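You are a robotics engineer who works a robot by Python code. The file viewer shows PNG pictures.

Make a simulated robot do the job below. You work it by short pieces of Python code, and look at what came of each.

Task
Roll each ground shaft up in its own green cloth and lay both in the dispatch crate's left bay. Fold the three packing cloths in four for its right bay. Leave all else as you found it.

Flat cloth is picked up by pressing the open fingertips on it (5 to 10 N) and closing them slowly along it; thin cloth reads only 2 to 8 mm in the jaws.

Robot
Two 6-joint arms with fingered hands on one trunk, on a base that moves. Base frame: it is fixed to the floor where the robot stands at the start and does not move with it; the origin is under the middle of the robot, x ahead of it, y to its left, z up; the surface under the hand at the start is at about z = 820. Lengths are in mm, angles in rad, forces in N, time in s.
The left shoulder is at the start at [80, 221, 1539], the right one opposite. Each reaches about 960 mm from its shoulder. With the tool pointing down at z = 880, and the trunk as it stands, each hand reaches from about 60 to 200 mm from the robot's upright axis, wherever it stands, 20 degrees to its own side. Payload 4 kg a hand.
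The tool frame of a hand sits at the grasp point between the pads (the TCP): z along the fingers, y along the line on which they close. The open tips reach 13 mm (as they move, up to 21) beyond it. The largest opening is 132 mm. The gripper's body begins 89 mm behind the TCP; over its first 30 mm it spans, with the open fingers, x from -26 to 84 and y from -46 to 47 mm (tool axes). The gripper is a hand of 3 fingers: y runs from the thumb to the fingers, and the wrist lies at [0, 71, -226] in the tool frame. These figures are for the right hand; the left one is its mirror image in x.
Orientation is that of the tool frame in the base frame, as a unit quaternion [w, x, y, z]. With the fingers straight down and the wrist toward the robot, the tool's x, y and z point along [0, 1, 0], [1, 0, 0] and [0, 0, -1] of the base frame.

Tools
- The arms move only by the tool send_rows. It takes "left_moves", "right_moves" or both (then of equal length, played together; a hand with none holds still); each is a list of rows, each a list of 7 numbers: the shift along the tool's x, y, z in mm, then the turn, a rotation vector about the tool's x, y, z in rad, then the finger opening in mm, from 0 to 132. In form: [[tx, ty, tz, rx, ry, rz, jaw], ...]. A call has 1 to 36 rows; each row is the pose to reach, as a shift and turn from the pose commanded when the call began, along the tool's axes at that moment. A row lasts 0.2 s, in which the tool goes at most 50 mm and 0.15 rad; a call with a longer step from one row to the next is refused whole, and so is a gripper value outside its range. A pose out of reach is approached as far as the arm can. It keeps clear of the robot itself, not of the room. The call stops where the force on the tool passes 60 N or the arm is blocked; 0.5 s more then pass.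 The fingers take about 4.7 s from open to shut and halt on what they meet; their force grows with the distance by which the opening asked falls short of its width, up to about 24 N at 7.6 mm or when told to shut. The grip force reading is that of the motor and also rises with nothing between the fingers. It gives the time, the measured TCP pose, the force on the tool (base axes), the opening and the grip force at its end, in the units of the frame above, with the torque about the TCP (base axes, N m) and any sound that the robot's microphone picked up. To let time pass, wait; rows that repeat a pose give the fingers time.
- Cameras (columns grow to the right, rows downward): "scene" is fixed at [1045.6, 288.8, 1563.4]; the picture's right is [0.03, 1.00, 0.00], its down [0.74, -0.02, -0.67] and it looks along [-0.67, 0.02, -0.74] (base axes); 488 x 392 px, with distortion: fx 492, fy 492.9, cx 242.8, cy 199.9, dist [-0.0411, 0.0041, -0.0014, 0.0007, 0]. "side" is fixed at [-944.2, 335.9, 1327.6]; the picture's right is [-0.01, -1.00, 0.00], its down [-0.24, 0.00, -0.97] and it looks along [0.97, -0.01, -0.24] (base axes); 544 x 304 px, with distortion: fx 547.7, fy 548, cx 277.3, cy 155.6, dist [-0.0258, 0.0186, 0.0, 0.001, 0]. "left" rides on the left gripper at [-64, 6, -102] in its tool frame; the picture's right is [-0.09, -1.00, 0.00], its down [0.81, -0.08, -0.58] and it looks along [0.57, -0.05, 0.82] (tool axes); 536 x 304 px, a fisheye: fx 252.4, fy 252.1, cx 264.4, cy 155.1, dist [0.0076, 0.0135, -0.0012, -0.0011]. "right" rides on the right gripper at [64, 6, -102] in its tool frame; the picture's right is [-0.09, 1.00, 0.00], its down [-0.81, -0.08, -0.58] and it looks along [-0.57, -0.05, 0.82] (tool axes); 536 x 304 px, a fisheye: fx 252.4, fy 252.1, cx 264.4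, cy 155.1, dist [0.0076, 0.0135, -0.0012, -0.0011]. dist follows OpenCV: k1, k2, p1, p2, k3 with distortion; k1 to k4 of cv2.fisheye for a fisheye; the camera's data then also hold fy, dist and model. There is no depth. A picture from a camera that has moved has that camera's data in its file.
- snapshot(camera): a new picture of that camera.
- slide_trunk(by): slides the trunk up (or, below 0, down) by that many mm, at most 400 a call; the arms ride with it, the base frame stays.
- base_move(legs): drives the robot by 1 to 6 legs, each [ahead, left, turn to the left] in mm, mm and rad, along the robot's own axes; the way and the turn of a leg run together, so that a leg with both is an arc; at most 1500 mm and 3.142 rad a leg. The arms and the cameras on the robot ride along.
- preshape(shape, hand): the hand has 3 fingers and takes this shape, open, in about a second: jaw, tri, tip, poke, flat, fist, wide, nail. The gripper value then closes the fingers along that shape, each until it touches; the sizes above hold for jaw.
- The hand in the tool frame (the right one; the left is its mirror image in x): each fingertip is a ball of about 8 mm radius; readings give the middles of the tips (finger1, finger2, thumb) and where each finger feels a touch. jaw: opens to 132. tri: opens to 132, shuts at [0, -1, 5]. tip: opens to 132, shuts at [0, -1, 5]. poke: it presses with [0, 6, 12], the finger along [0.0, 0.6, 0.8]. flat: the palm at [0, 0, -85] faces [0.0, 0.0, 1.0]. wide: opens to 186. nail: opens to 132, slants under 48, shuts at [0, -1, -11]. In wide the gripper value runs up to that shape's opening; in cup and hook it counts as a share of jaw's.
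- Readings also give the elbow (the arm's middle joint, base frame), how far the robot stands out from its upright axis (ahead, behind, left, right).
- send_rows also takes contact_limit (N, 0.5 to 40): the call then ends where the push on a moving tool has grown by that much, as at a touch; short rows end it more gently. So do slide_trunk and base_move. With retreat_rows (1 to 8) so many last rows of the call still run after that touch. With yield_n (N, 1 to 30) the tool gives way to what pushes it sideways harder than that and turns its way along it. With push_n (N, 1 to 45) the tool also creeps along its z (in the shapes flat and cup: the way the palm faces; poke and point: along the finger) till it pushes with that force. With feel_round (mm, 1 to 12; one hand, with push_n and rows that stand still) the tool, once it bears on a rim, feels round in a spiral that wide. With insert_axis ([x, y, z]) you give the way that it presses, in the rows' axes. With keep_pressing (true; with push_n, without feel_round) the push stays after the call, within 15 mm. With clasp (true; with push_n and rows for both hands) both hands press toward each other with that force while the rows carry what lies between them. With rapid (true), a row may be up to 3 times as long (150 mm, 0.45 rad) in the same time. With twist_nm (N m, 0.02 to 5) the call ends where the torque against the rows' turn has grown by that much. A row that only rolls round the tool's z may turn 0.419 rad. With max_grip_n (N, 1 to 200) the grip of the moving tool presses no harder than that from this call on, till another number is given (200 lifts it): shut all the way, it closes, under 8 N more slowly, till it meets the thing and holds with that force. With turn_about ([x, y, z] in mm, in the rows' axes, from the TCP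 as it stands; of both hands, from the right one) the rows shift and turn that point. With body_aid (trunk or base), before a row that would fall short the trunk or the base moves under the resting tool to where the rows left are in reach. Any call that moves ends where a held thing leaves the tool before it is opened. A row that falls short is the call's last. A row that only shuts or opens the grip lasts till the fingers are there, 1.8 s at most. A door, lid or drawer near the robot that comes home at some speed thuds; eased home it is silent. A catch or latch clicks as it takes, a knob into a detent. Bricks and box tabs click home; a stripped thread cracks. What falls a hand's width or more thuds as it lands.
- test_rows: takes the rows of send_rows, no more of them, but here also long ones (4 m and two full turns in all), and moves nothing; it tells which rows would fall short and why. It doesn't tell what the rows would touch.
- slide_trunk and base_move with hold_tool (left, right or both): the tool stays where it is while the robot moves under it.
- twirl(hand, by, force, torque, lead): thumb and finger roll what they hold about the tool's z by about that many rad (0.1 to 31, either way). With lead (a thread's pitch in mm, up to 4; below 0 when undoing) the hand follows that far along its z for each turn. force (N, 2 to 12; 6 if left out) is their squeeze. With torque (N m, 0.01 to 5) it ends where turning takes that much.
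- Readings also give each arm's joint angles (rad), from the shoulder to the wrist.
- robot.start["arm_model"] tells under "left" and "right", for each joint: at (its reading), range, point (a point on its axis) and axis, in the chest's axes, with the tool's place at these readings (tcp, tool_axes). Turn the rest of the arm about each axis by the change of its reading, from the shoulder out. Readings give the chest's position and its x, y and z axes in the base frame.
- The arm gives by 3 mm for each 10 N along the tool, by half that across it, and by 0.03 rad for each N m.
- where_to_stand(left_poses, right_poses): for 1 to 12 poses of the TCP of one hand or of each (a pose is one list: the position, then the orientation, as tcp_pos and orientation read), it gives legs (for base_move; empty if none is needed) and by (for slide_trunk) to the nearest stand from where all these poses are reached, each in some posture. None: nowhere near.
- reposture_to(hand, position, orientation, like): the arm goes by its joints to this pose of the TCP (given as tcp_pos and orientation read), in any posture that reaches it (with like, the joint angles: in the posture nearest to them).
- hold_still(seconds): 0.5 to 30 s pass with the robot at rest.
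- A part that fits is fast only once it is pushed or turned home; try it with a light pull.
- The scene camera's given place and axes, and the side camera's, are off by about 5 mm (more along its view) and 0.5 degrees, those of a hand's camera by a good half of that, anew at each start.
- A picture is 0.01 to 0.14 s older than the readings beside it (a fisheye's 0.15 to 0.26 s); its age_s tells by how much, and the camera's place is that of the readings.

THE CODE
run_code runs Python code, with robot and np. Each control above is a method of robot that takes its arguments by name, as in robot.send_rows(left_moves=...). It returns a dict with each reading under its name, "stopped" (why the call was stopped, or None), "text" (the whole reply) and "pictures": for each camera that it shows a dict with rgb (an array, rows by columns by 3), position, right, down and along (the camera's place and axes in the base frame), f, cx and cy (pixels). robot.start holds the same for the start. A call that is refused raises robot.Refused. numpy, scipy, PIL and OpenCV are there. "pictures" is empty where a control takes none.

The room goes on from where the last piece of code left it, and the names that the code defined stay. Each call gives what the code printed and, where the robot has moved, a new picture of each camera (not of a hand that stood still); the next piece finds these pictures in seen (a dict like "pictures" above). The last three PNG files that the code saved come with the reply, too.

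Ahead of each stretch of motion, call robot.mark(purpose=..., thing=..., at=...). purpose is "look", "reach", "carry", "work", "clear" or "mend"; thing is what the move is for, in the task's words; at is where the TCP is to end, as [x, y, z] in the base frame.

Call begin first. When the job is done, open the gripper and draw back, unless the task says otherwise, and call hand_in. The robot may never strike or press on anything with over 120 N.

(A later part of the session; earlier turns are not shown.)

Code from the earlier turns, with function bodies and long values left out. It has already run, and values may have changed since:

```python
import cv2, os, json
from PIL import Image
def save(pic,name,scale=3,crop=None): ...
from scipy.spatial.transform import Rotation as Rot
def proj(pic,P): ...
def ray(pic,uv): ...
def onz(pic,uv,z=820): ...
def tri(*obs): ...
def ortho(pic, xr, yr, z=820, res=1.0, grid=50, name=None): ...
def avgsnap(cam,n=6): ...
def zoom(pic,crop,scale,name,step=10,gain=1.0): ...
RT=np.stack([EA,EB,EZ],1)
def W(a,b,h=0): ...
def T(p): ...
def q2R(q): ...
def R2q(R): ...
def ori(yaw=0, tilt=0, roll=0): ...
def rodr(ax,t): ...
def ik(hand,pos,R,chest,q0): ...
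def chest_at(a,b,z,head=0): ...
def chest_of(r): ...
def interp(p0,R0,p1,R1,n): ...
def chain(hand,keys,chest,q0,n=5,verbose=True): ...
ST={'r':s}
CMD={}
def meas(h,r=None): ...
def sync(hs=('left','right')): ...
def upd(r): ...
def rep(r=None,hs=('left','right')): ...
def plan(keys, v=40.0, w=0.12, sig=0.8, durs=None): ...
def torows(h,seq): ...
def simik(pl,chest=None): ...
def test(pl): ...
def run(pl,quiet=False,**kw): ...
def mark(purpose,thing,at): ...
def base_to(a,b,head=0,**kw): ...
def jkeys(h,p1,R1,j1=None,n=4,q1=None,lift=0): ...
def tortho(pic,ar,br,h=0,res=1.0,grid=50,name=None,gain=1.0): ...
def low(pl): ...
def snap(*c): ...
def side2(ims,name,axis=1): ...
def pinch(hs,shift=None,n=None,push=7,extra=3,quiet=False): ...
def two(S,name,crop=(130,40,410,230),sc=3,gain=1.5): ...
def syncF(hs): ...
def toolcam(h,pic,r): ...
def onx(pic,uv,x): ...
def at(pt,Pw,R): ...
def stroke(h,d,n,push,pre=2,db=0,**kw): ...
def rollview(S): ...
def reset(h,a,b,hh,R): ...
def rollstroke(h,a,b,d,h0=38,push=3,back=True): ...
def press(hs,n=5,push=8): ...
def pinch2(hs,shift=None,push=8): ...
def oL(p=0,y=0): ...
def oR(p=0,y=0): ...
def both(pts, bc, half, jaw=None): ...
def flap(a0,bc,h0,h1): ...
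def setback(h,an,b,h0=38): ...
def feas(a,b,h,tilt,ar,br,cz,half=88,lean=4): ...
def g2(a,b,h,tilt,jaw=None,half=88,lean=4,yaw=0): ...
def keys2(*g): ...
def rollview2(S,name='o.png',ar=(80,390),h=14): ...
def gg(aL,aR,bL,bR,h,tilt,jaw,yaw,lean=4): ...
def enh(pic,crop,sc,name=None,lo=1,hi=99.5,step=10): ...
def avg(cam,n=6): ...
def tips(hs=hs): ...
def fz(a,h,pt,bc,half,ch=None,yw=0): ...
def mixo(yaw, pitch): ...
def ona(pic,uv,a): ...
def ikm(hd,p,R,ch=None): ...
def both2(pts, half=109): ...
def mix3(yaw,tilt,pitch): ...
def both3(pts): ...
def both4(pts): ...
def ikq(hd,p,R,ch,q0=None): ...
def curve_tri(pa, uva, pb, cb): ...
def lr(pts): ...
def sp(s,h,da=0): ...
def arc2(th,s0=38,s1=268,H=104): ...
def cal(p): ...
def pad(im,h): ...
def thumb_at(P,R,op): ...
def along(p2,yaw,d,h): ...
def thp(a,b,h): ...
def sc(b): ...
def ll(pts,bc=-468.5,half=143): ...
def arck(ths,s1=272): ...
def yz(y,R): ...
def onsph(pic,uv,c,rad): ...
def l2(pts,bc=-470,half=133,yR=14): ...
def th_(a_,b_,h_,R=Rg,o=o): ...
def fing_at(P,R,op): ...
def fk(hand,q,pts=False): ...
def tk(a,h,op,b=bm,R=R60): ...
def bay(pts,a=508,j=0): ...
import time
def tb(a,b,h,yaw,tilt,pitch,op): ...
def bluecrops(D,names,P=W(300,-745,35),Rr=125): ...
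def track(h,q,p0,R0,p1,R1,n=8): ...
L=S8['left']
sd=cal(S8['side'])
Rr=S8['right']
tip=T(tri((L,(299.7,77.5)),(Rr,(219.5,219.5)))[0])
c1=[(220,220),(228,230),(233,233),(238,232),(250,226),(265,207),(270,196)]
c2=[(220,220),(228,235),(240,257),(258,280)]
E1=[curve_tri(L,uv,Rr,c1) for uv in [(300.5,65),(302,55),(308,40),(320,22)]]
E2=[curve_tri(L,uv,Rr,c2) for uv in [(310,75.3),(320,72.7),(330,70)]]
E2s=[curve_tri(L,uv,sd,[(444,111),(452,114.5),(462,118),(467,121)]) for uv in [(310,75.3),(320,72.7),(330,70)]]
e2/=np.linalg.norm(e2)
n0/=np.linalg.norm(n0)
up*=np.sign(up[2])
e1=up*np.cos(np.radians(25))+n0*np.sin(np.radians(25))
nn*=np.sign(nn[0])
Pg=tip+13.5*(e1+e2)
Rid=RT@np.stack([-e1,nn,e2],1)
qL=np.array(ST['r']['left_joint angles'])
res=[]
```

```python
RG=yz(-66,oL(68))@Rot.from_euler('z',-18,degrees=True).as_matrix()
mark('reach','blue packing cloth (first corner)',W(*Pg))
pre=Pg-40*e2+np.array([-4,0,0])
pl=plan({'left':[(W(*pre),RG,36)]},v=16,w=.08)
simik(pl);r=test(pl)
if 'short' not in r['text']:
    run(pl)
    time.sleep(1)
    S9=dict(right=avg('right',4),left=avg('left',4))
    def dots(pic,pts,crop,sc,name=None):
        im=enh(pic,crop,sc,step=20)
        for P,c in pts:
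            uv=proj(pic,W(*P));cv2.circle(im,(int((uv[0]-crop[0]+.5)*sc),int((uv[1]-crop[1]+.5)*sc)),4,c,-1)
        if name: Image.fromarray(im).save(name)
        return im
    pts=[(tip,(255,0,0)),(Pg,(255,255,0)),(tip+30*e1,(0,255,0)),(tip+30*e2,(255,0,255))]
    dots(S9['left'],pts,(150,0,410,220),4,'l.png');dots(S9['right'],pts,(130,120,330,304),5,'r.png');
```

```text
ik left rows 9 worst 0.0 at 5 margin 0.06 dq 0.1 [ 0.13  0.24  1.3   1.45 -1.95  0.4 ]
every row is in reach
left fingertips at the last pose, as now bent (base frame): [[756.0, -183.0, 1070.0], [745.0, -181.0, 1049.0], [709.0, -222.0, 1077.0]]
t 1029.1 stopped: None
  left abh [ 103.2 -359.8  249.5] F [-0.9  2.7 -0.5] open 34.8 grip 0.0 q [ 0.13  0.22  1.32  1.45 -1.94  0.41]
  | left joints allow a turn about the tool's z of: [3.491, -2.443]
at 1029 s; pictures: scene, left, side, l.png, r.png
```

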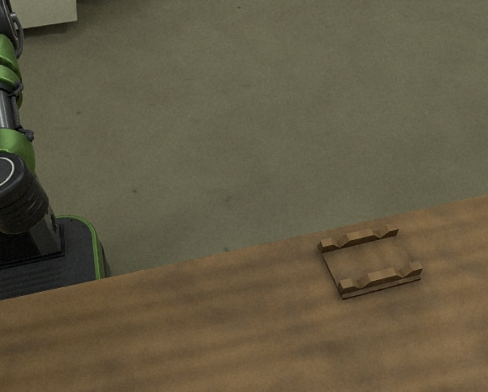

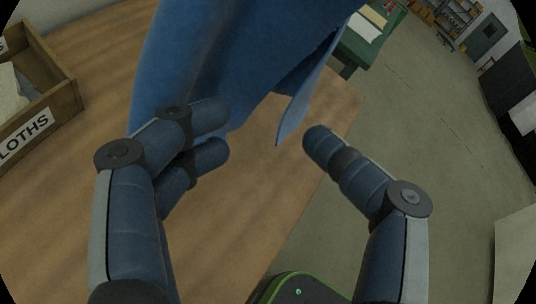

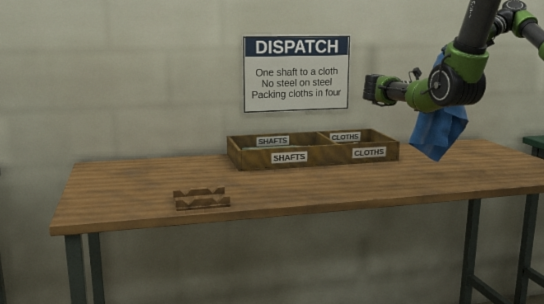

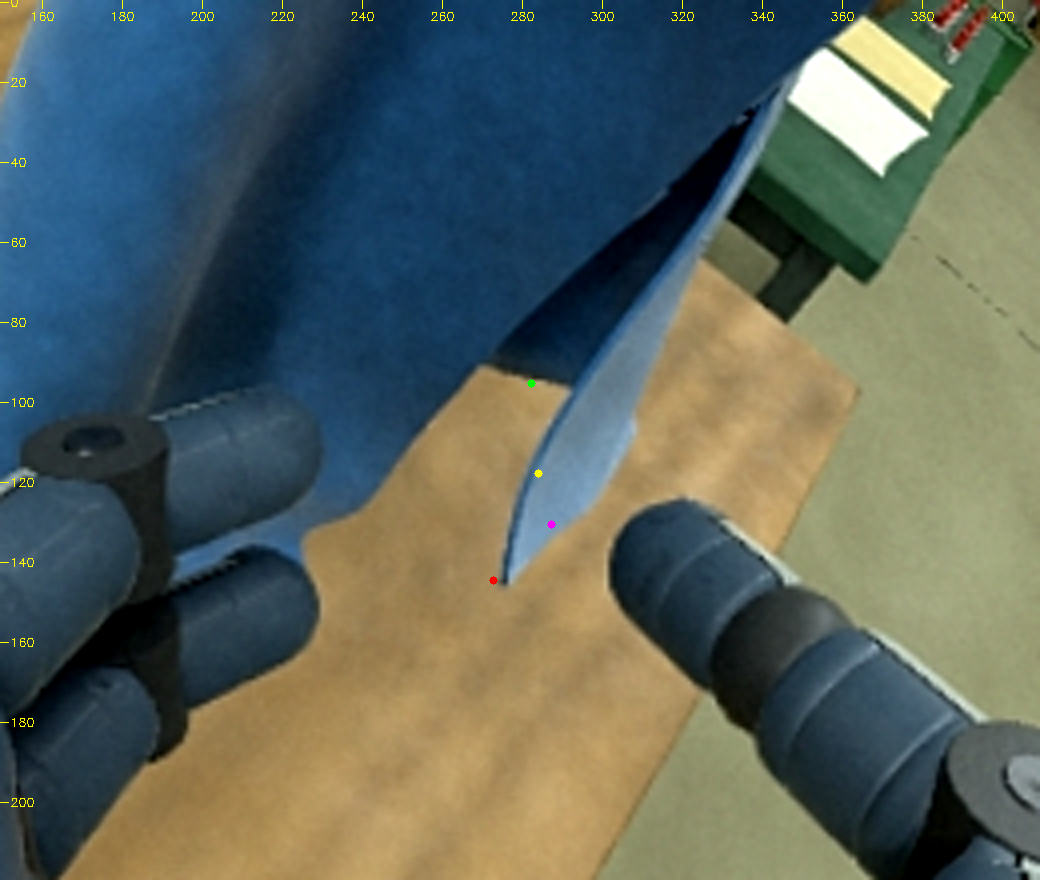

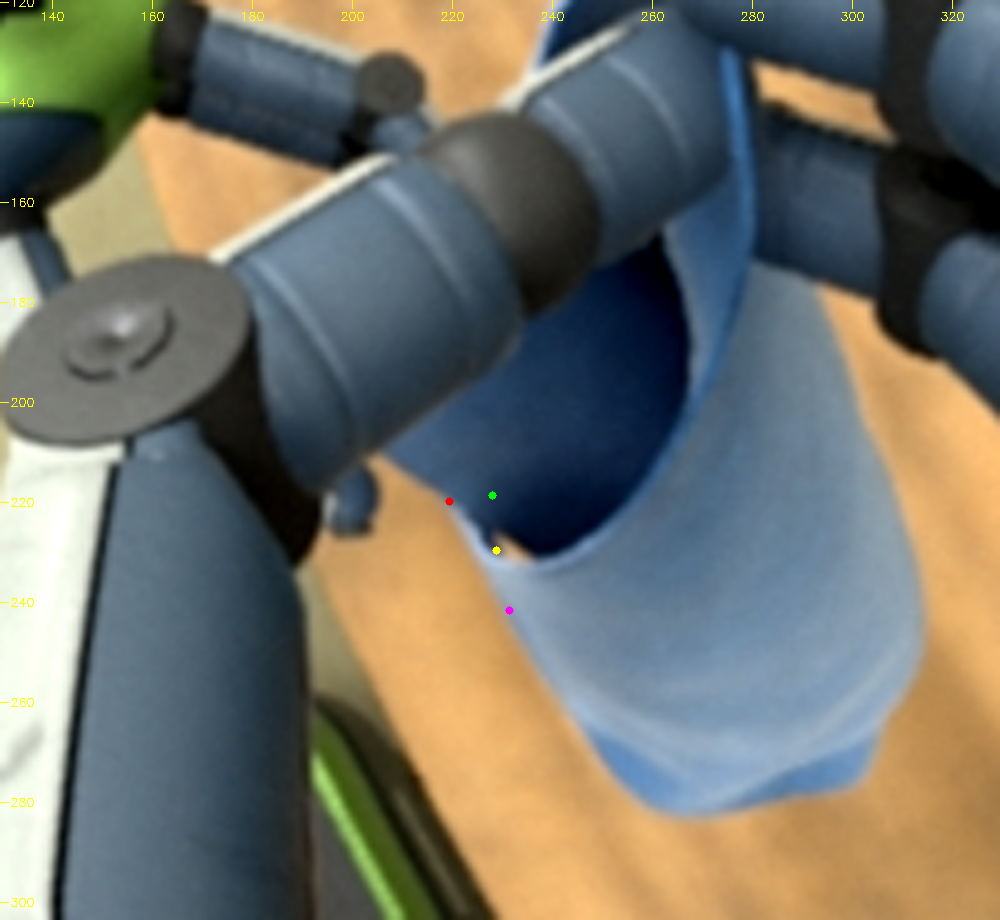

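```python
p,e=tri((L,(299.7,77.5)),(Rr,(219.5,219.5)),(S9['left'],(275.7,146)));tip=T(p);print(tip.round(1),e)
e1b=np.array([0.33,-0.37,0.87]);Pg=tip+13*(e1b+e2);print(Pg.round(1))
pl=plan({'left':[(W(*Pg),RG,30),(W(*Pg),RG,0)]},v=9,w=.08,sig=.5)
pl['left']+=[pl['left'][-1]]*4
run(pl)
print(ST['r']['left_fingertips'])
S9=dict(right=avg('right',3),left=avg('left',4))
enh(S9['left'],(170,30,390,230),4.5,'l.png',step=20);enh(S9['right'],(130,120,330,304),5,'r.png',step=20);
```

```text
[  98.9 -379.6  229.3] [0.0, 1.1, 1.1]
[ 102.7 -396.4  235.7]
t 1034.3 stopped: None
  left abh [ 103.9 -396.6  235.3] F [-1.   2.5 -0.6] open 0.0 grip 24.3 q [ 0.05  0.22  1.28  1.44 -1.86  0.38]
  | left_mean force: [-1.61, 2.29, -0.7] | right_mean force: [-3.4, 2.05, -3.45] | left joints allow a turn about the tool's z of: [3.491, -2.443]
[[-11.9, 1.0, 4.3], [11.4, -0.4, 4.5], [0.2, -8.2, 2.3]]
at 1035 s; pictures: scene, left, side, l.png, r.png
```

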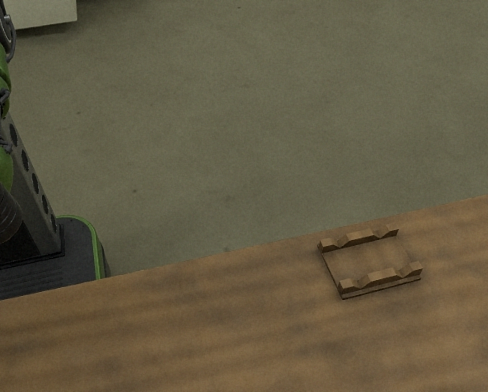

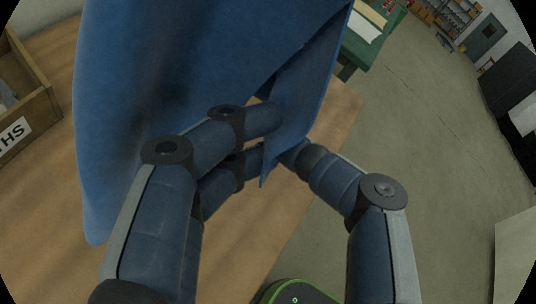

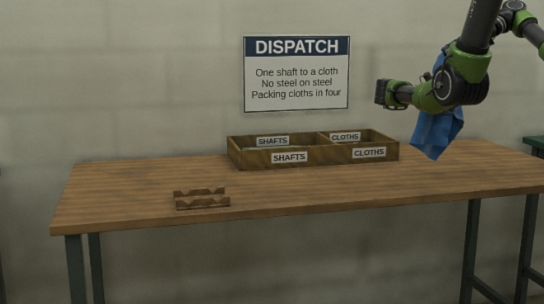

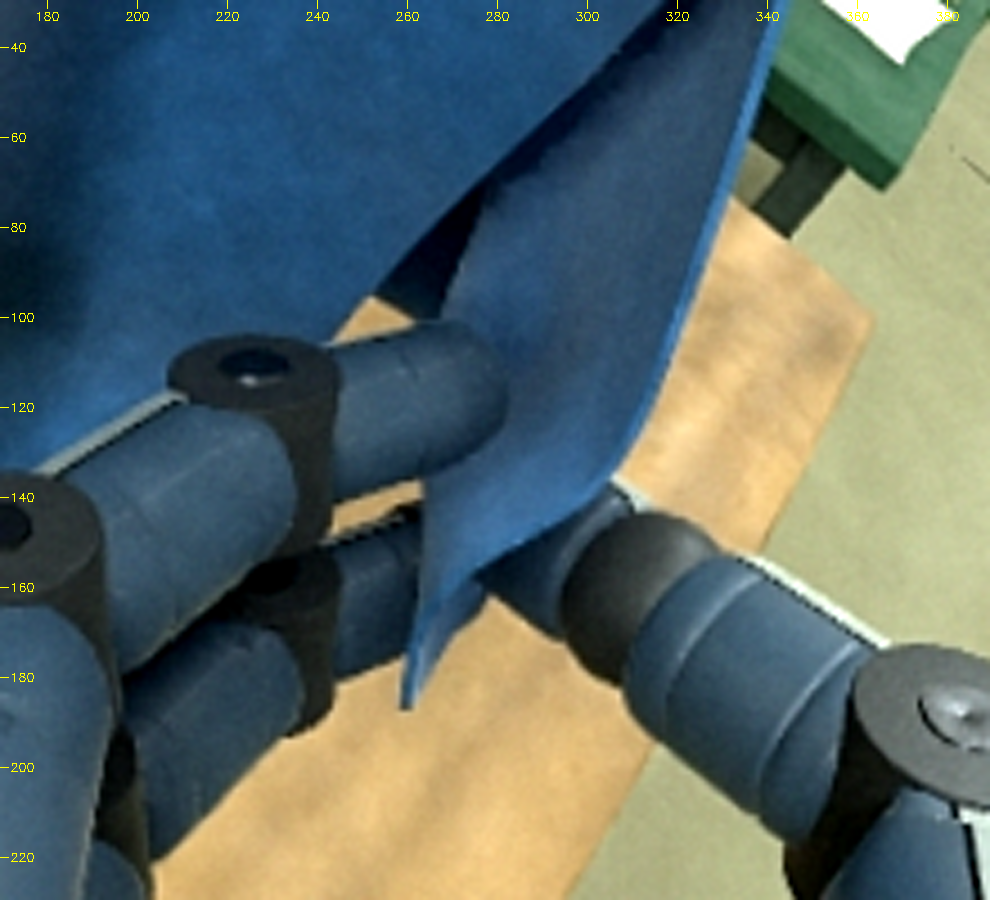

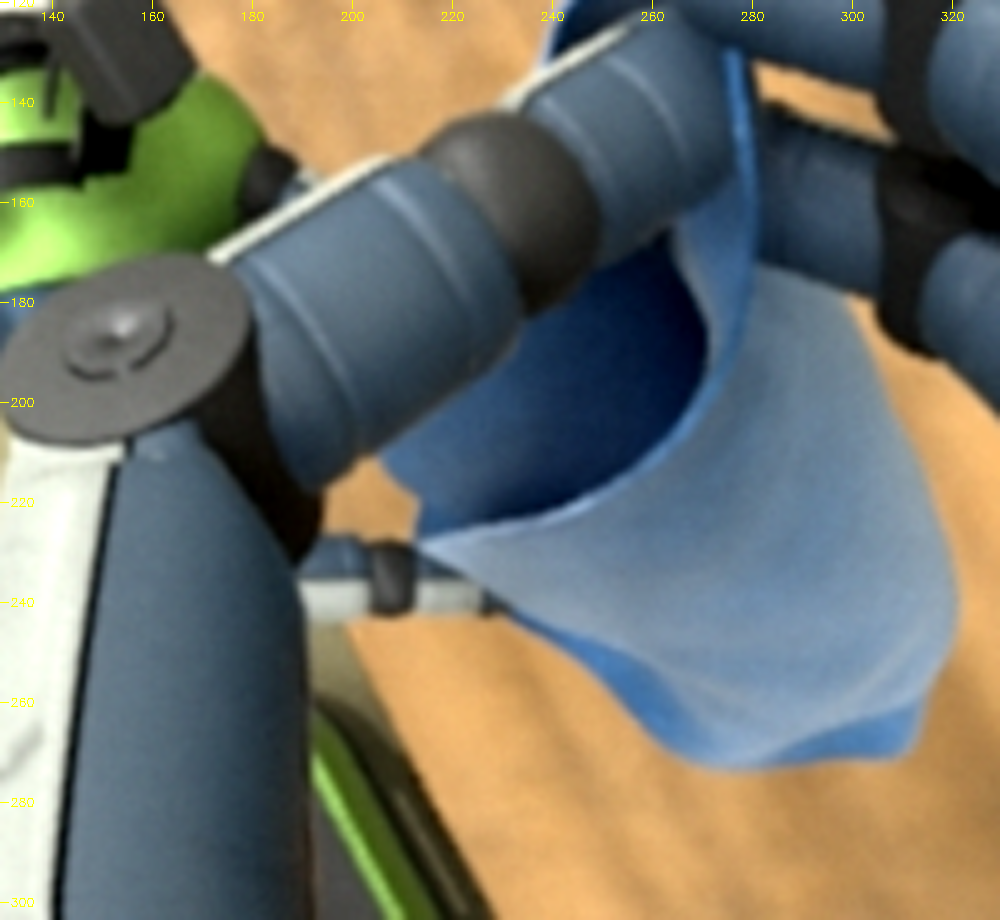

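```python
mark('work','blue packing cloth (hang it by a corner)',W(150,-370,430))
kl=[(W(118,-378,325),yz(-38,oL(60))@Rot.from_euler('z',-8,degrees=True).as_matrix(),0),(W(150,-370,432),oL(57),0)]
kr=[(W(185,-495,402),yz(30,oR(58)),0),(W(205,-520,375),yz(-8,oR(54)),0)]
pl=plan({'left':kl,'right':kr},v=18,w=.085)
print([round(np.linalg.norm(a[0]-b[0])) for a,b in zip(pl['left'],pl['right'])])
simik(pl);r=test(pl)
if 'short' not in r['text']:
    run(pl)
    time.sleep(2)
    S10=dict(right=avg('right',3),left=avg('left',3),side=avg('side',4))
    two(S10,'l.png',crop=(100,0,440,304),sc=2,gain=1.4)
    enh(S10['side'],(400,10,544,200),5,'s.png');
```

```text
[182, 175, 166, 159, 154, 151, 151, 153, 152, 149, 146, 146, 148, 151, 157, 163, 168, 170]
 ik left rows 18 worst 0.0 at 17 margin 0.15 dq 0.11 [-0.29  0.12  2.19  0.48 -1.26  1.58]
 ik right rows 18 worst 0.0 at 17 margin 0.05 dq 0.09 [-0.18  0.15  1.99  0.47 -1.13  1.57]
every row is in reach
left fingertips at the last pose, as now bent (base frame): [[785.0, -193.0, 1260.0], [773.0, -197.0, 1239.0], [779.0, -203.0, 1251.0]]
right fingertips at the last pose, as now bent (base frame): [[875.0, -335.0, 1202.0], [860.0, -335.0, 1183.0], [863.0, -327.0, 1194.0]]
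t 1039.1 stopped: None
  left abh [ 151.6 -370.5  431.1] F [-0.4 -0.5  0.2] open 0.0 grip 24.5 q [-0.3   0.12  2.2   0.48 -1.26  1.59]
  right abh [ 206.9 -520.2  374.3] F [-3.9  2.5 -3.5] open 4.0 grip 23.7 q [-0.18  0.15  2.    0.47 -1.13  1.57]
  | left joints allow a turn about the tool's z of: [1.047, -1.047] | right joints allow a turn about the tool's z of: [1.047, -1.571]
at 1042 s; pictures: scene, right, left, side, l.png, s.png
```

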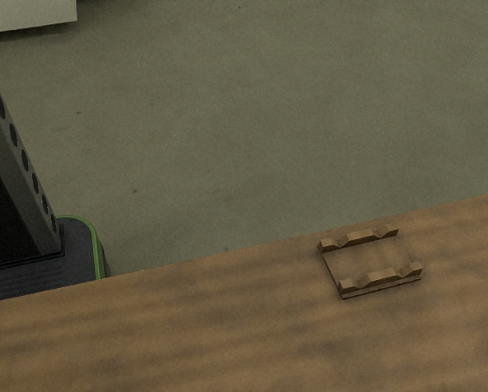

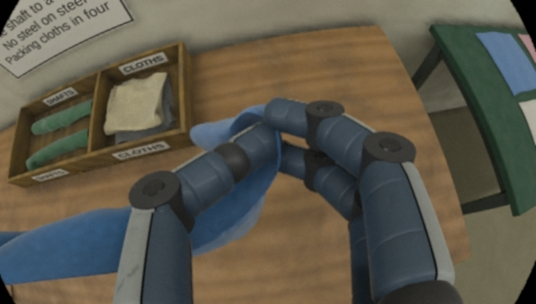

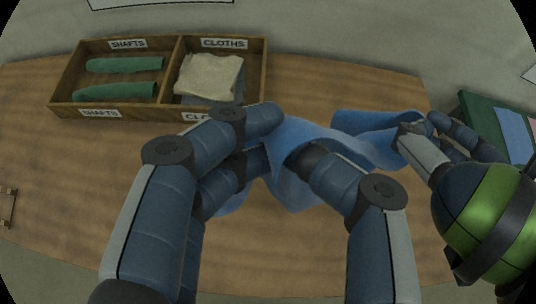

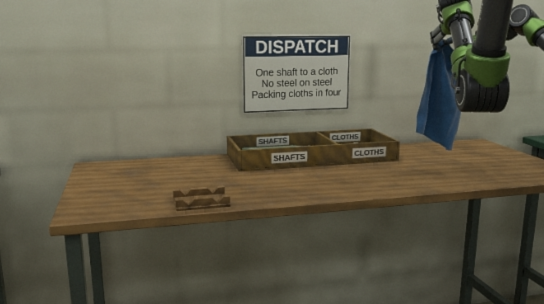

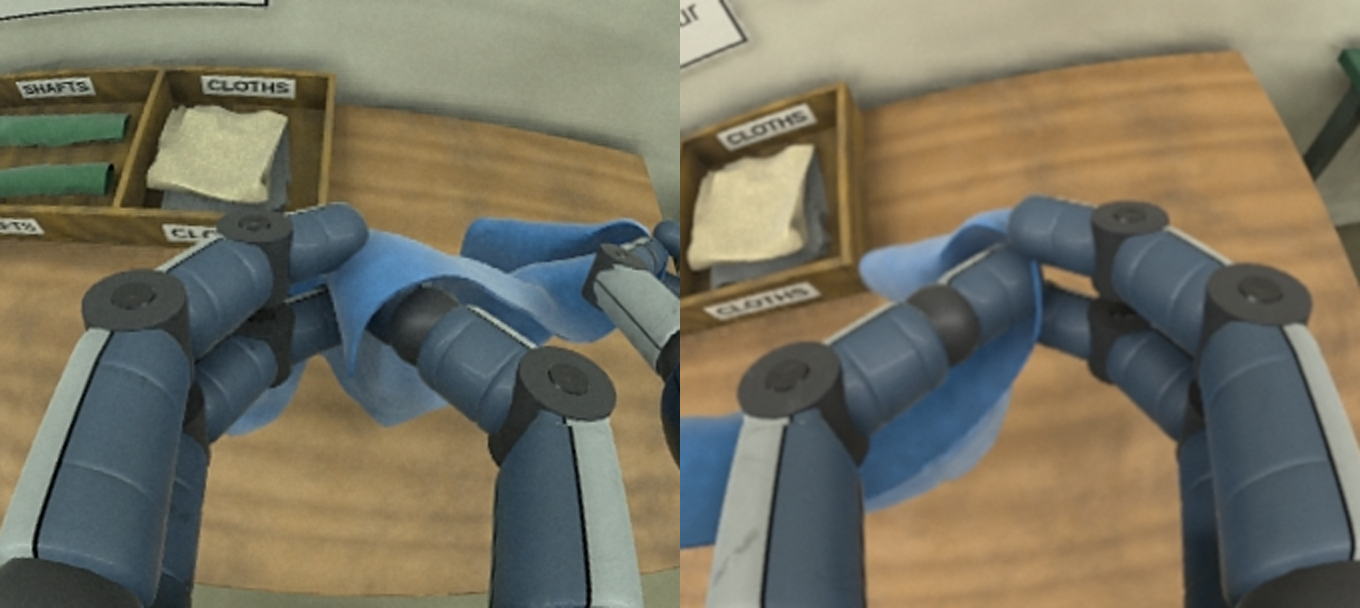

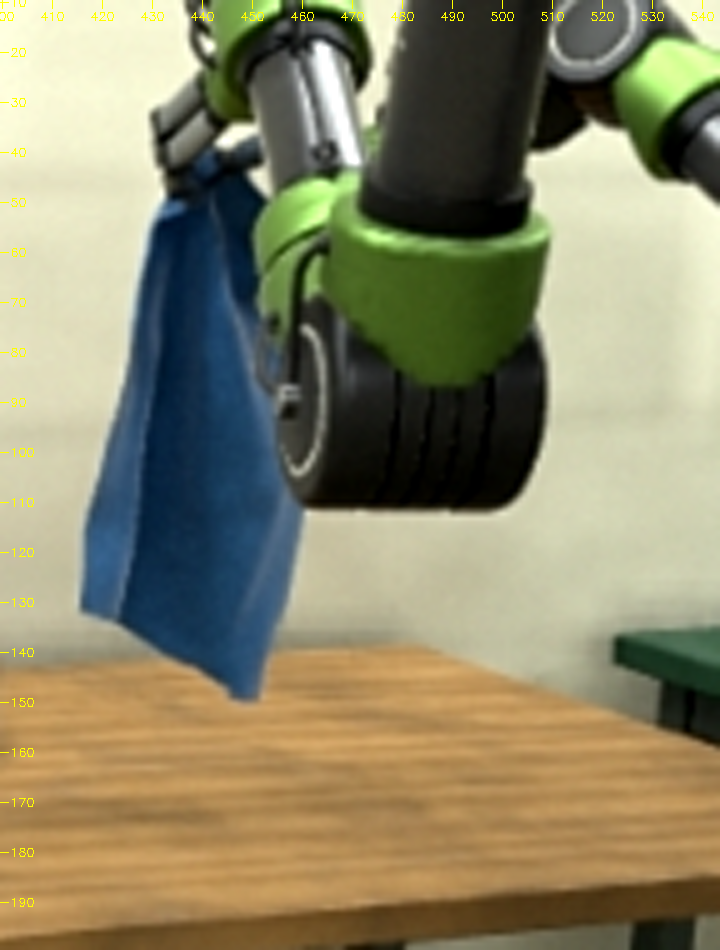

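```python
kr=[(W(165,-522,355),yz(-22,oR(53)),0),(W(122,-508,338),yz(-32,oR(52)),0)]
pl=plan({'right':kr},v=18,w=.085)
print([round(np.linalg.norm(CMD['left'][0]-b[0])) for b in pl['right']])
simik(pl);r=test(pl)
if 'short' not in r['text']:
    run(pl)
    time.sleep(1)
    S10=dict(right=avg('right',3),left=avg('left',3),side=avg('side',4))
    two(S10,'l.png',crop=(100,0,440,304),sc=2,gain=1.4)
    enh(S10['side'],(400,10,544,200),5,'s.png');
```

```text
[169, 169, 169, 170, 169, 168, 169, 169]
 ik right rows 8 worst 0.0 at 2 margin 0.49 dq 0.13 [-0.48  0.01  2.07 -0.24 -1.02  2.27]
every row is in reach
right fingertips at the last pose, as now bent (base frame): [[788.0, -346.0, 1164.0], [773.0, -340.0, 1146.0], [781.0, -333.0, 1157.0]]
t 1043.8 stopped: None
  right abh [ 123.9 -508.2  337.1] F [-2.3  1.3 -2.4] open 4.0 grip 24.5 q [-0.48 -0.    2.08 -0.24 -1.02  2.27]
  | right joints allow a turn about the tool's z of: [0.524, -1.396]
at 1046 s; pictures: scene, right, side, l.png, s.png
```

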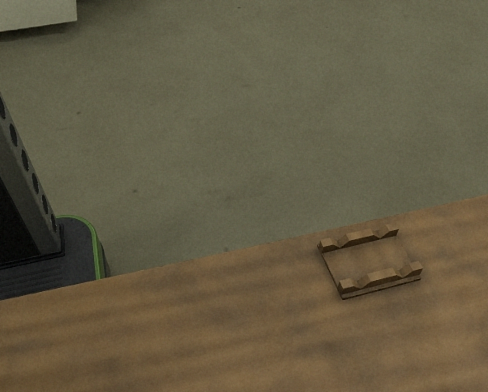

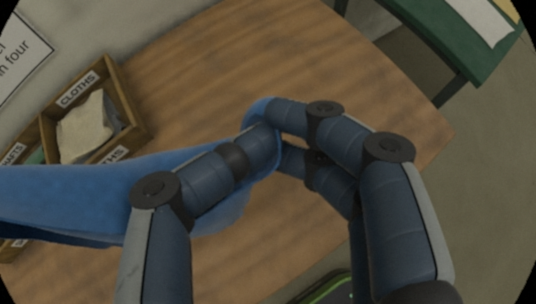

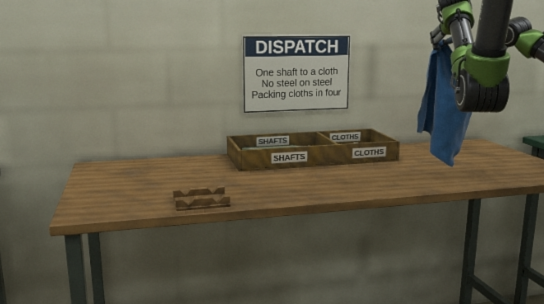

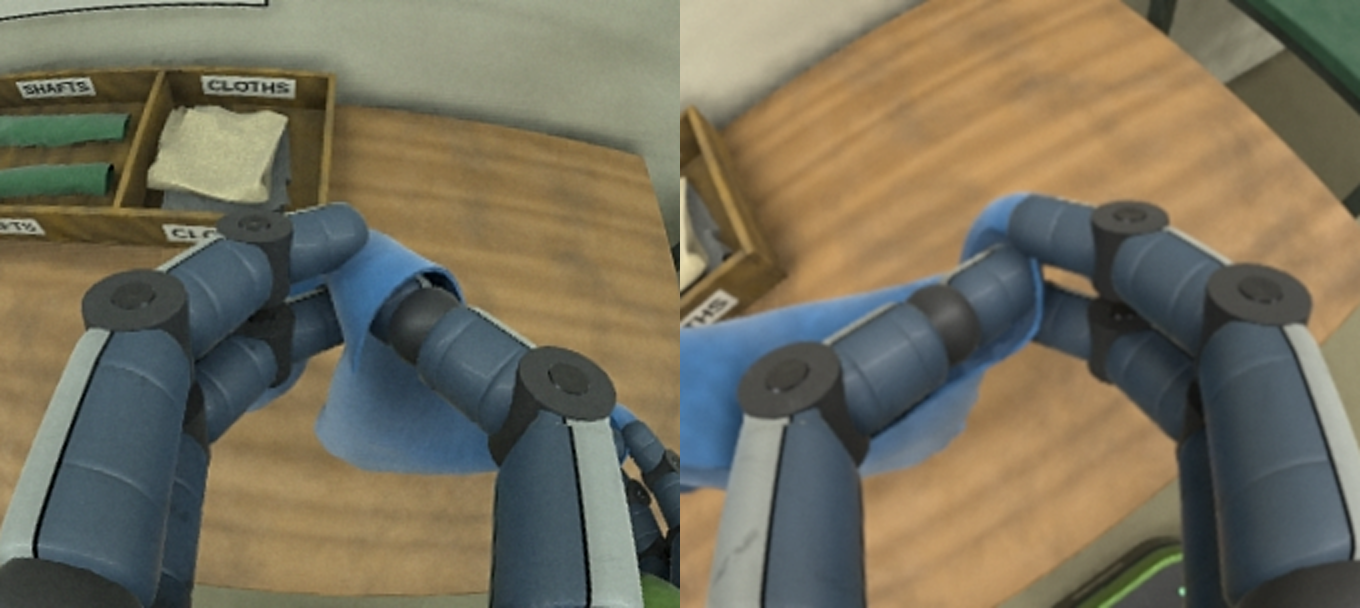

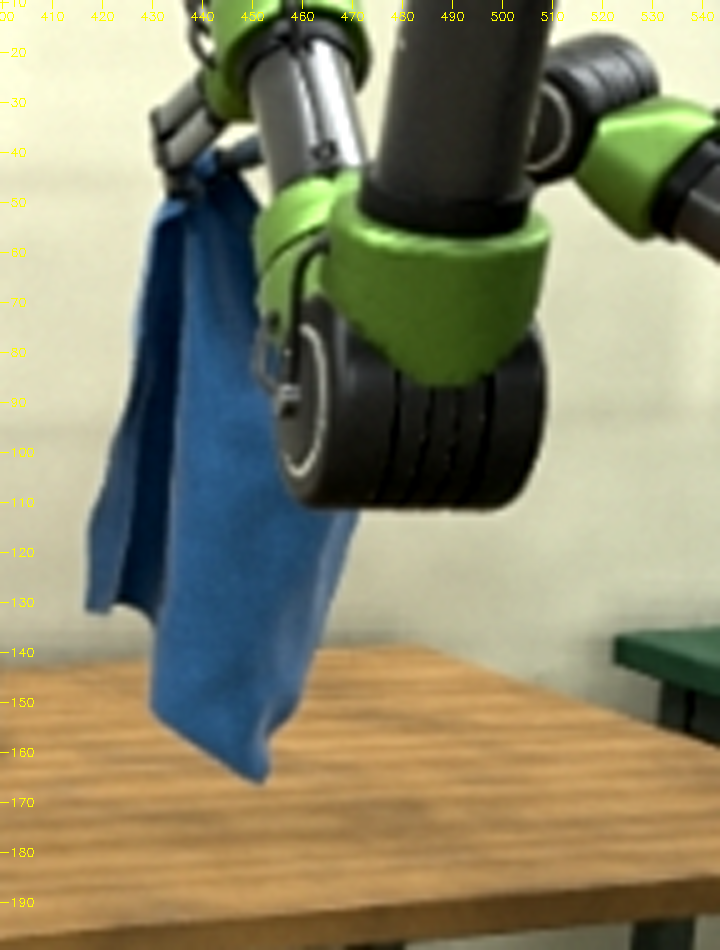

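```python
mark('clear','blue packing cloth (right hand lets go)',W(30,-570,300))
p,R=CMD['right']
kr=[(p-R[:,2]*8,R,22),(p-R[:,2]*40+W(0,-14,0)-W(0,0,0),yz(-24,oR(53)),40),(W(30,-560,305),yz(0,oR(54)),44)]
pl=plan({'right':kr},v=[8,14,22],w=.09)
simik(pl);r=test(pl)
if 'short' not in r['text']:
    run(pl)
    time.sleep(3.4)
    S10=dict(right=avg('right',4),left=avg('left',4),side=avg('side',4))
    enh(S10['right'],(0,0,330,220),3.2,'r.png',step=20);enh(S10['left'],(160,80,420,304),4,'l.png',step=20)
    enh(S10['side'],(400,10,544,200),5,'s.png');
```

```text
ik right rows 15 worst 0.0 at 13 margin 0.26 dq 0.2 [-0.04 -0.38  2.3   0.76 -1.1   1.19]
every row is in reach
right fingertips at the last pose, as now bent (base frame): [[714.0, -413.0, 1132.0], [699.0, -414.0, 1113.0], [702.0, -406.0, 1124.0]]
t 1049.1 stopped: None
  right abh [  31.5 -560.1  304.1] F [-3.7  2.9 -3.7] open 42.8 grip 0.1 q [-0.03 -0.39  2.3   0.76 -1.1   1.18]
  | right joints allow a turn about the tool's z of: [0.873, -4.887]
at 1054 s; pictures: scene, right, side, r.png, l.png, s.png
```

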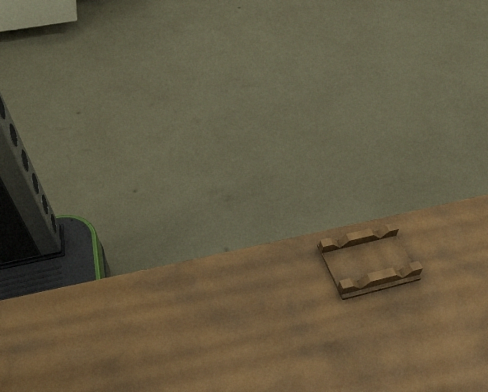

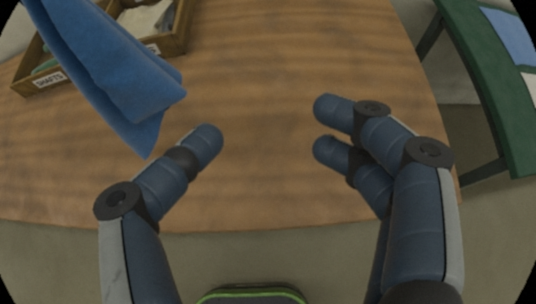

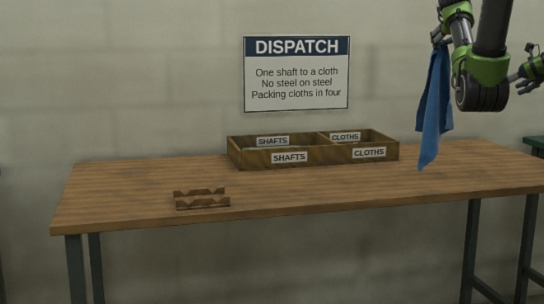

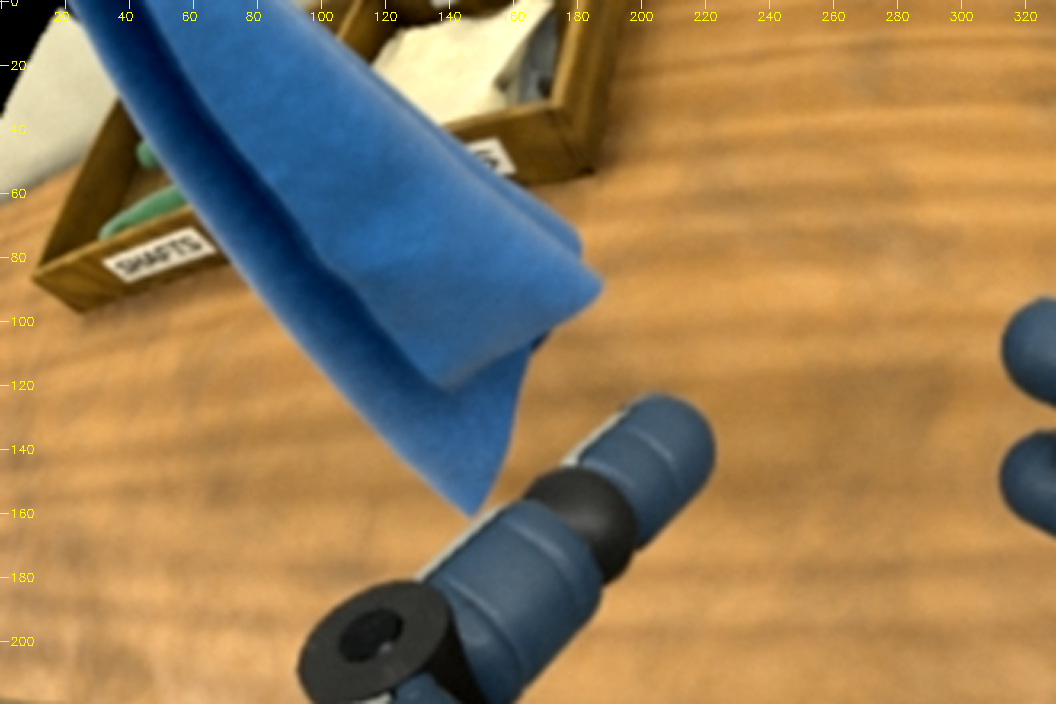

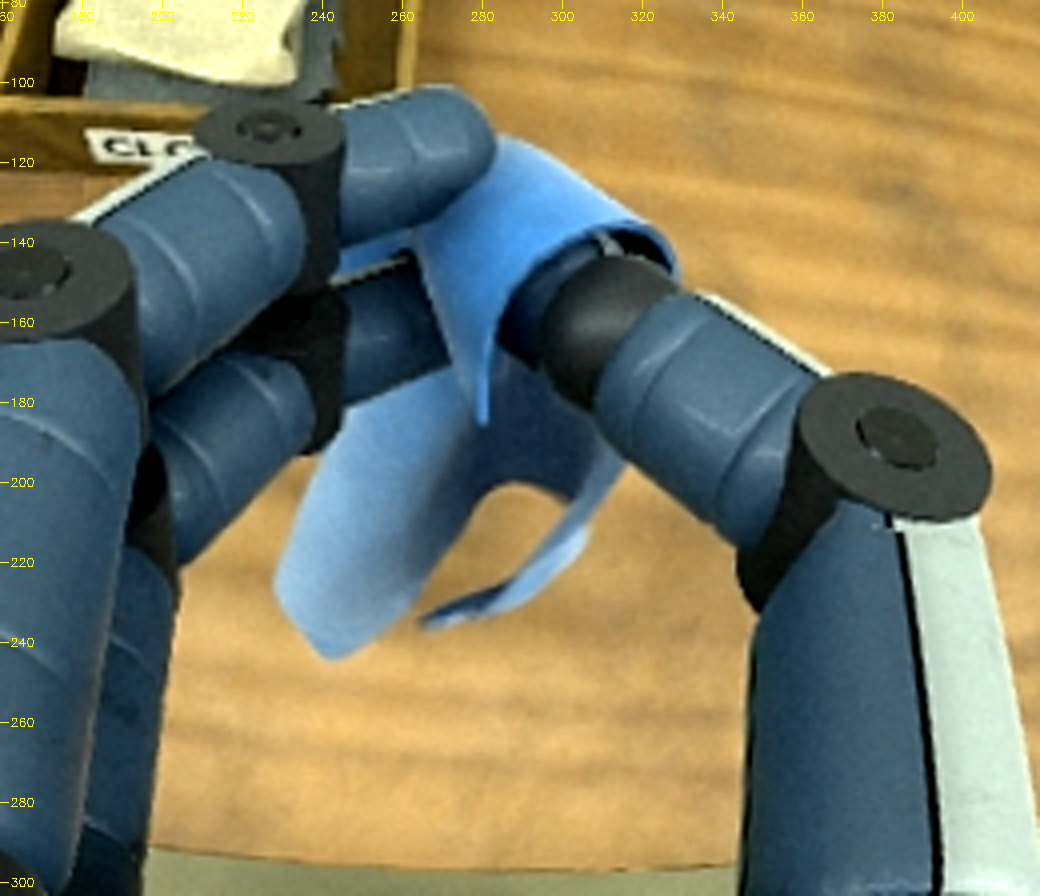

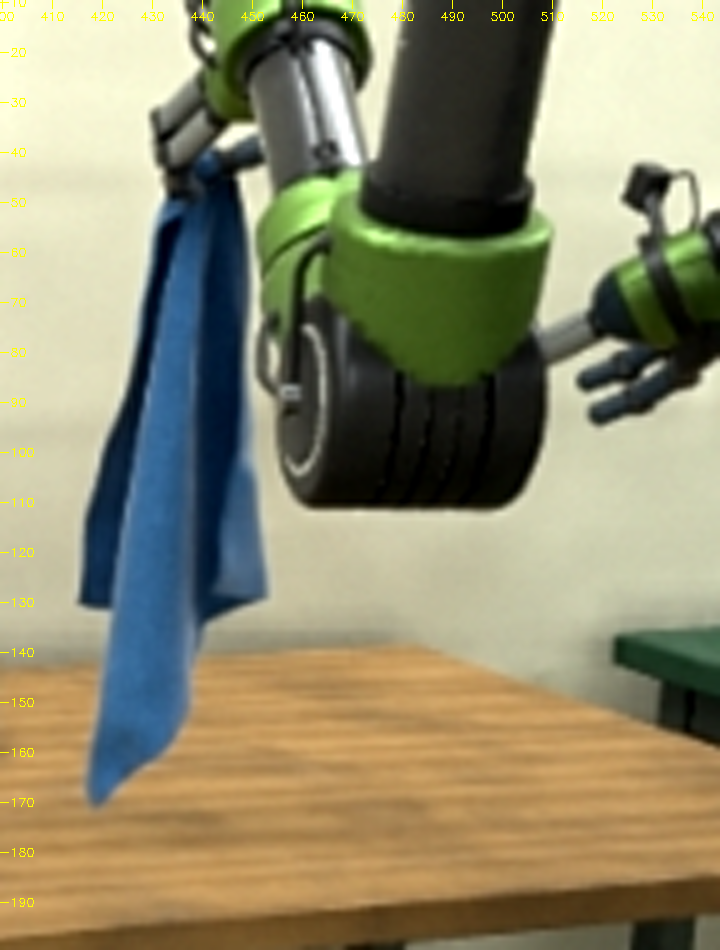

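```python
L=S10['left'];Rr=S10['right'];sd=cal(S10['side'])
p,e=tri((L,(264,236)),(Rr,(138,121)));tipB=T(p);print(tipB.round(1),e,proj(sd,p).round(1))
cl=[(264,236),(285,231),(300,220),(306,212)]
for uv in [(150,114.5),(165,106),(188,90)]: print(curve_tri(Rr,uv,L,cl+[(312,195),(320,170)]))
cl=[(264,236),(280,228),(295,213),(310,192)]
for uv in [(128,111),(118,97),(100,80)]: print(curve_tri(Rr,uv,L,cl))
p,e=tri((Rr,(147,160)),(sd,(419,171)));print('low',T(p).round(0),e)
for az in (45,56,62):
  for pos in [(150,-385,432),(150,-400,432)]:
    pl=plan({'left':[(W(150,-378,432),yz(az/2,oL(56)),0),(W(*pos),yz(az,oL(56)),0)]},w=.08);print(az,pos,end='');simik(pl)
```

```text
[ 126.6 -393.7  168.7] [4.0, 4.0] [442.5 128.6]
(array([ 130.9, -418.9,  178.8]), [0.1, 0.1], array([283.9, 231.3]))
(array([ 142.9, -435.2,  173.5]), [0.2, 0.2], array([294.5, 224.1]))
(array([ 172.3, -458.2,  159.5]), [0.3, 0.3], array([307.9, 206.6]))
(array([ 127.6, -400.1,  199.5]), [0.2, 0.2], array([272.4, 231.8]))
(array([ 129.3, -403.6,  227.3]), [0.2, 0.2], array([277.5, 229.3]))
(array([ 129.3, -403.6,  261.1]), [0.3, 0.3], array([281.6, 226.4]))
low [ 131. -327.   29.] [4.7, 4.7]
45 (150, -385, 432) ik left rows 13 worst 0.0 at 12 margin 0.38 dq 0.11 [-0.65  0.32  1.92 -0.6  -1.27  2.49]
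45 (150, -400, 432) ik left rows 13 worst 0.0 at 12 margin 0.38 dq 0.11 [-0.68  0.34  1.89 -0.62 -1.27  2.52]
56 (150, -385, 432) ik left rows 15 worst 0.0 at 14 margin 0.34 dq 0.12 [-0.69  0.4   1.8  -0.78 -1.34  2.67]
56 (150, -400, 432) ik left rows 15 worst 0.0 at 14 margin 0.31 dq 0.12 [-0.71  0.42  1.76 -0.8  -1.35  2.69]
62 (150, -385, 432) ik left rows 16 worst 0.0 at 15 margin 0.25 dq 0.12 [-0.7   0.45  1.72 -0.86 -1.39  2.75]
62 (150, -400, 432) ik left rows 16 worst 0.0 at 13 margin 0.23 dq 0.12 [-0.72  0.47  1.68 -0.88 -1.4   2.78]
at 1054 s; pictures: none, as the robot has not moved
```

```python
RB=yz(-6,oR(54));Bp=W(165,-422,175)
mark('reach','blue packing cloth (second corner)',Bp)
kl=[(W(150,-378,432),yz(30,oL(56)),0),(W(150,-385,432),yz(61,oL(56)),0)]
kr=[(W(48,-505,275),yz(0,oR(54)),40),(W(70,-440,245),RB,38)]
pl=plan({'left':kl,'right':kr},v=14,w=.065)
simik(pl);r=test(pl)
if 'short' not in r['text']:
    run(pl)
    time.sleep(3.4)
    robot.snapshot(camera='side');time.sleep(2)
    S11=dict(right=avg('right',4),left=avg('left',4),side=avg('side',4))
    enh(S11['right'],(100,0,400,220),3.5,'r.png',step=20);enh(S11['left'],(160,80,420,304),4,'l.png',step=20)
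    enh(S11['side'],(400,10,544,200),5,'s.png');
```

```text
ik left rows 19 worst 0.0 at 18 margin 0.26 dq 0.1 [-0.69  0.44  1.73 -0.85 -1.38  2.74]
 ik right rows 19 worst 0.0 at 0 margin 0.27 dq 0.05 [-0.51 -0.2   1.98  0.25 -0.7   1.73]
every row is in reach
left fingertips at the last pose, as now bent (base frame): [[781.0, -200.0, 1259.0], [779.0, -214.0, 1239.0], [787.0, -211.0, 1251.0]]
right fingertips at the last pose, as now bent (base frame): [[729.0, -310.0, 1071.0], [715.0, -312.0, 1052.0], [713.0, -251.0, 1062.0]]
t 1058.9 stopped: None
  left abh [ 151.5 -385.8  431.2] F [ 1.  -1.3  1.1] open 0.0 grip 24.3 q [-0.7   0.43  1.74 -0.86 -1.39  2.74]
  right abh [  71.3 -441.   243.9] F [-3.7  1.9 -3.5] open 37.8 grip 0.1 q [-0.51 -0.21  1.99  0.25 -0.7   1.74]
  | left joints allow a turn about the tool's z of: [1.222, -0.175] | right joints allow a turn about the tool's z of: [0.349, -0.524]
at 1060 s; pictures: scene, right, left, side, r.png, l.png, s.png
```

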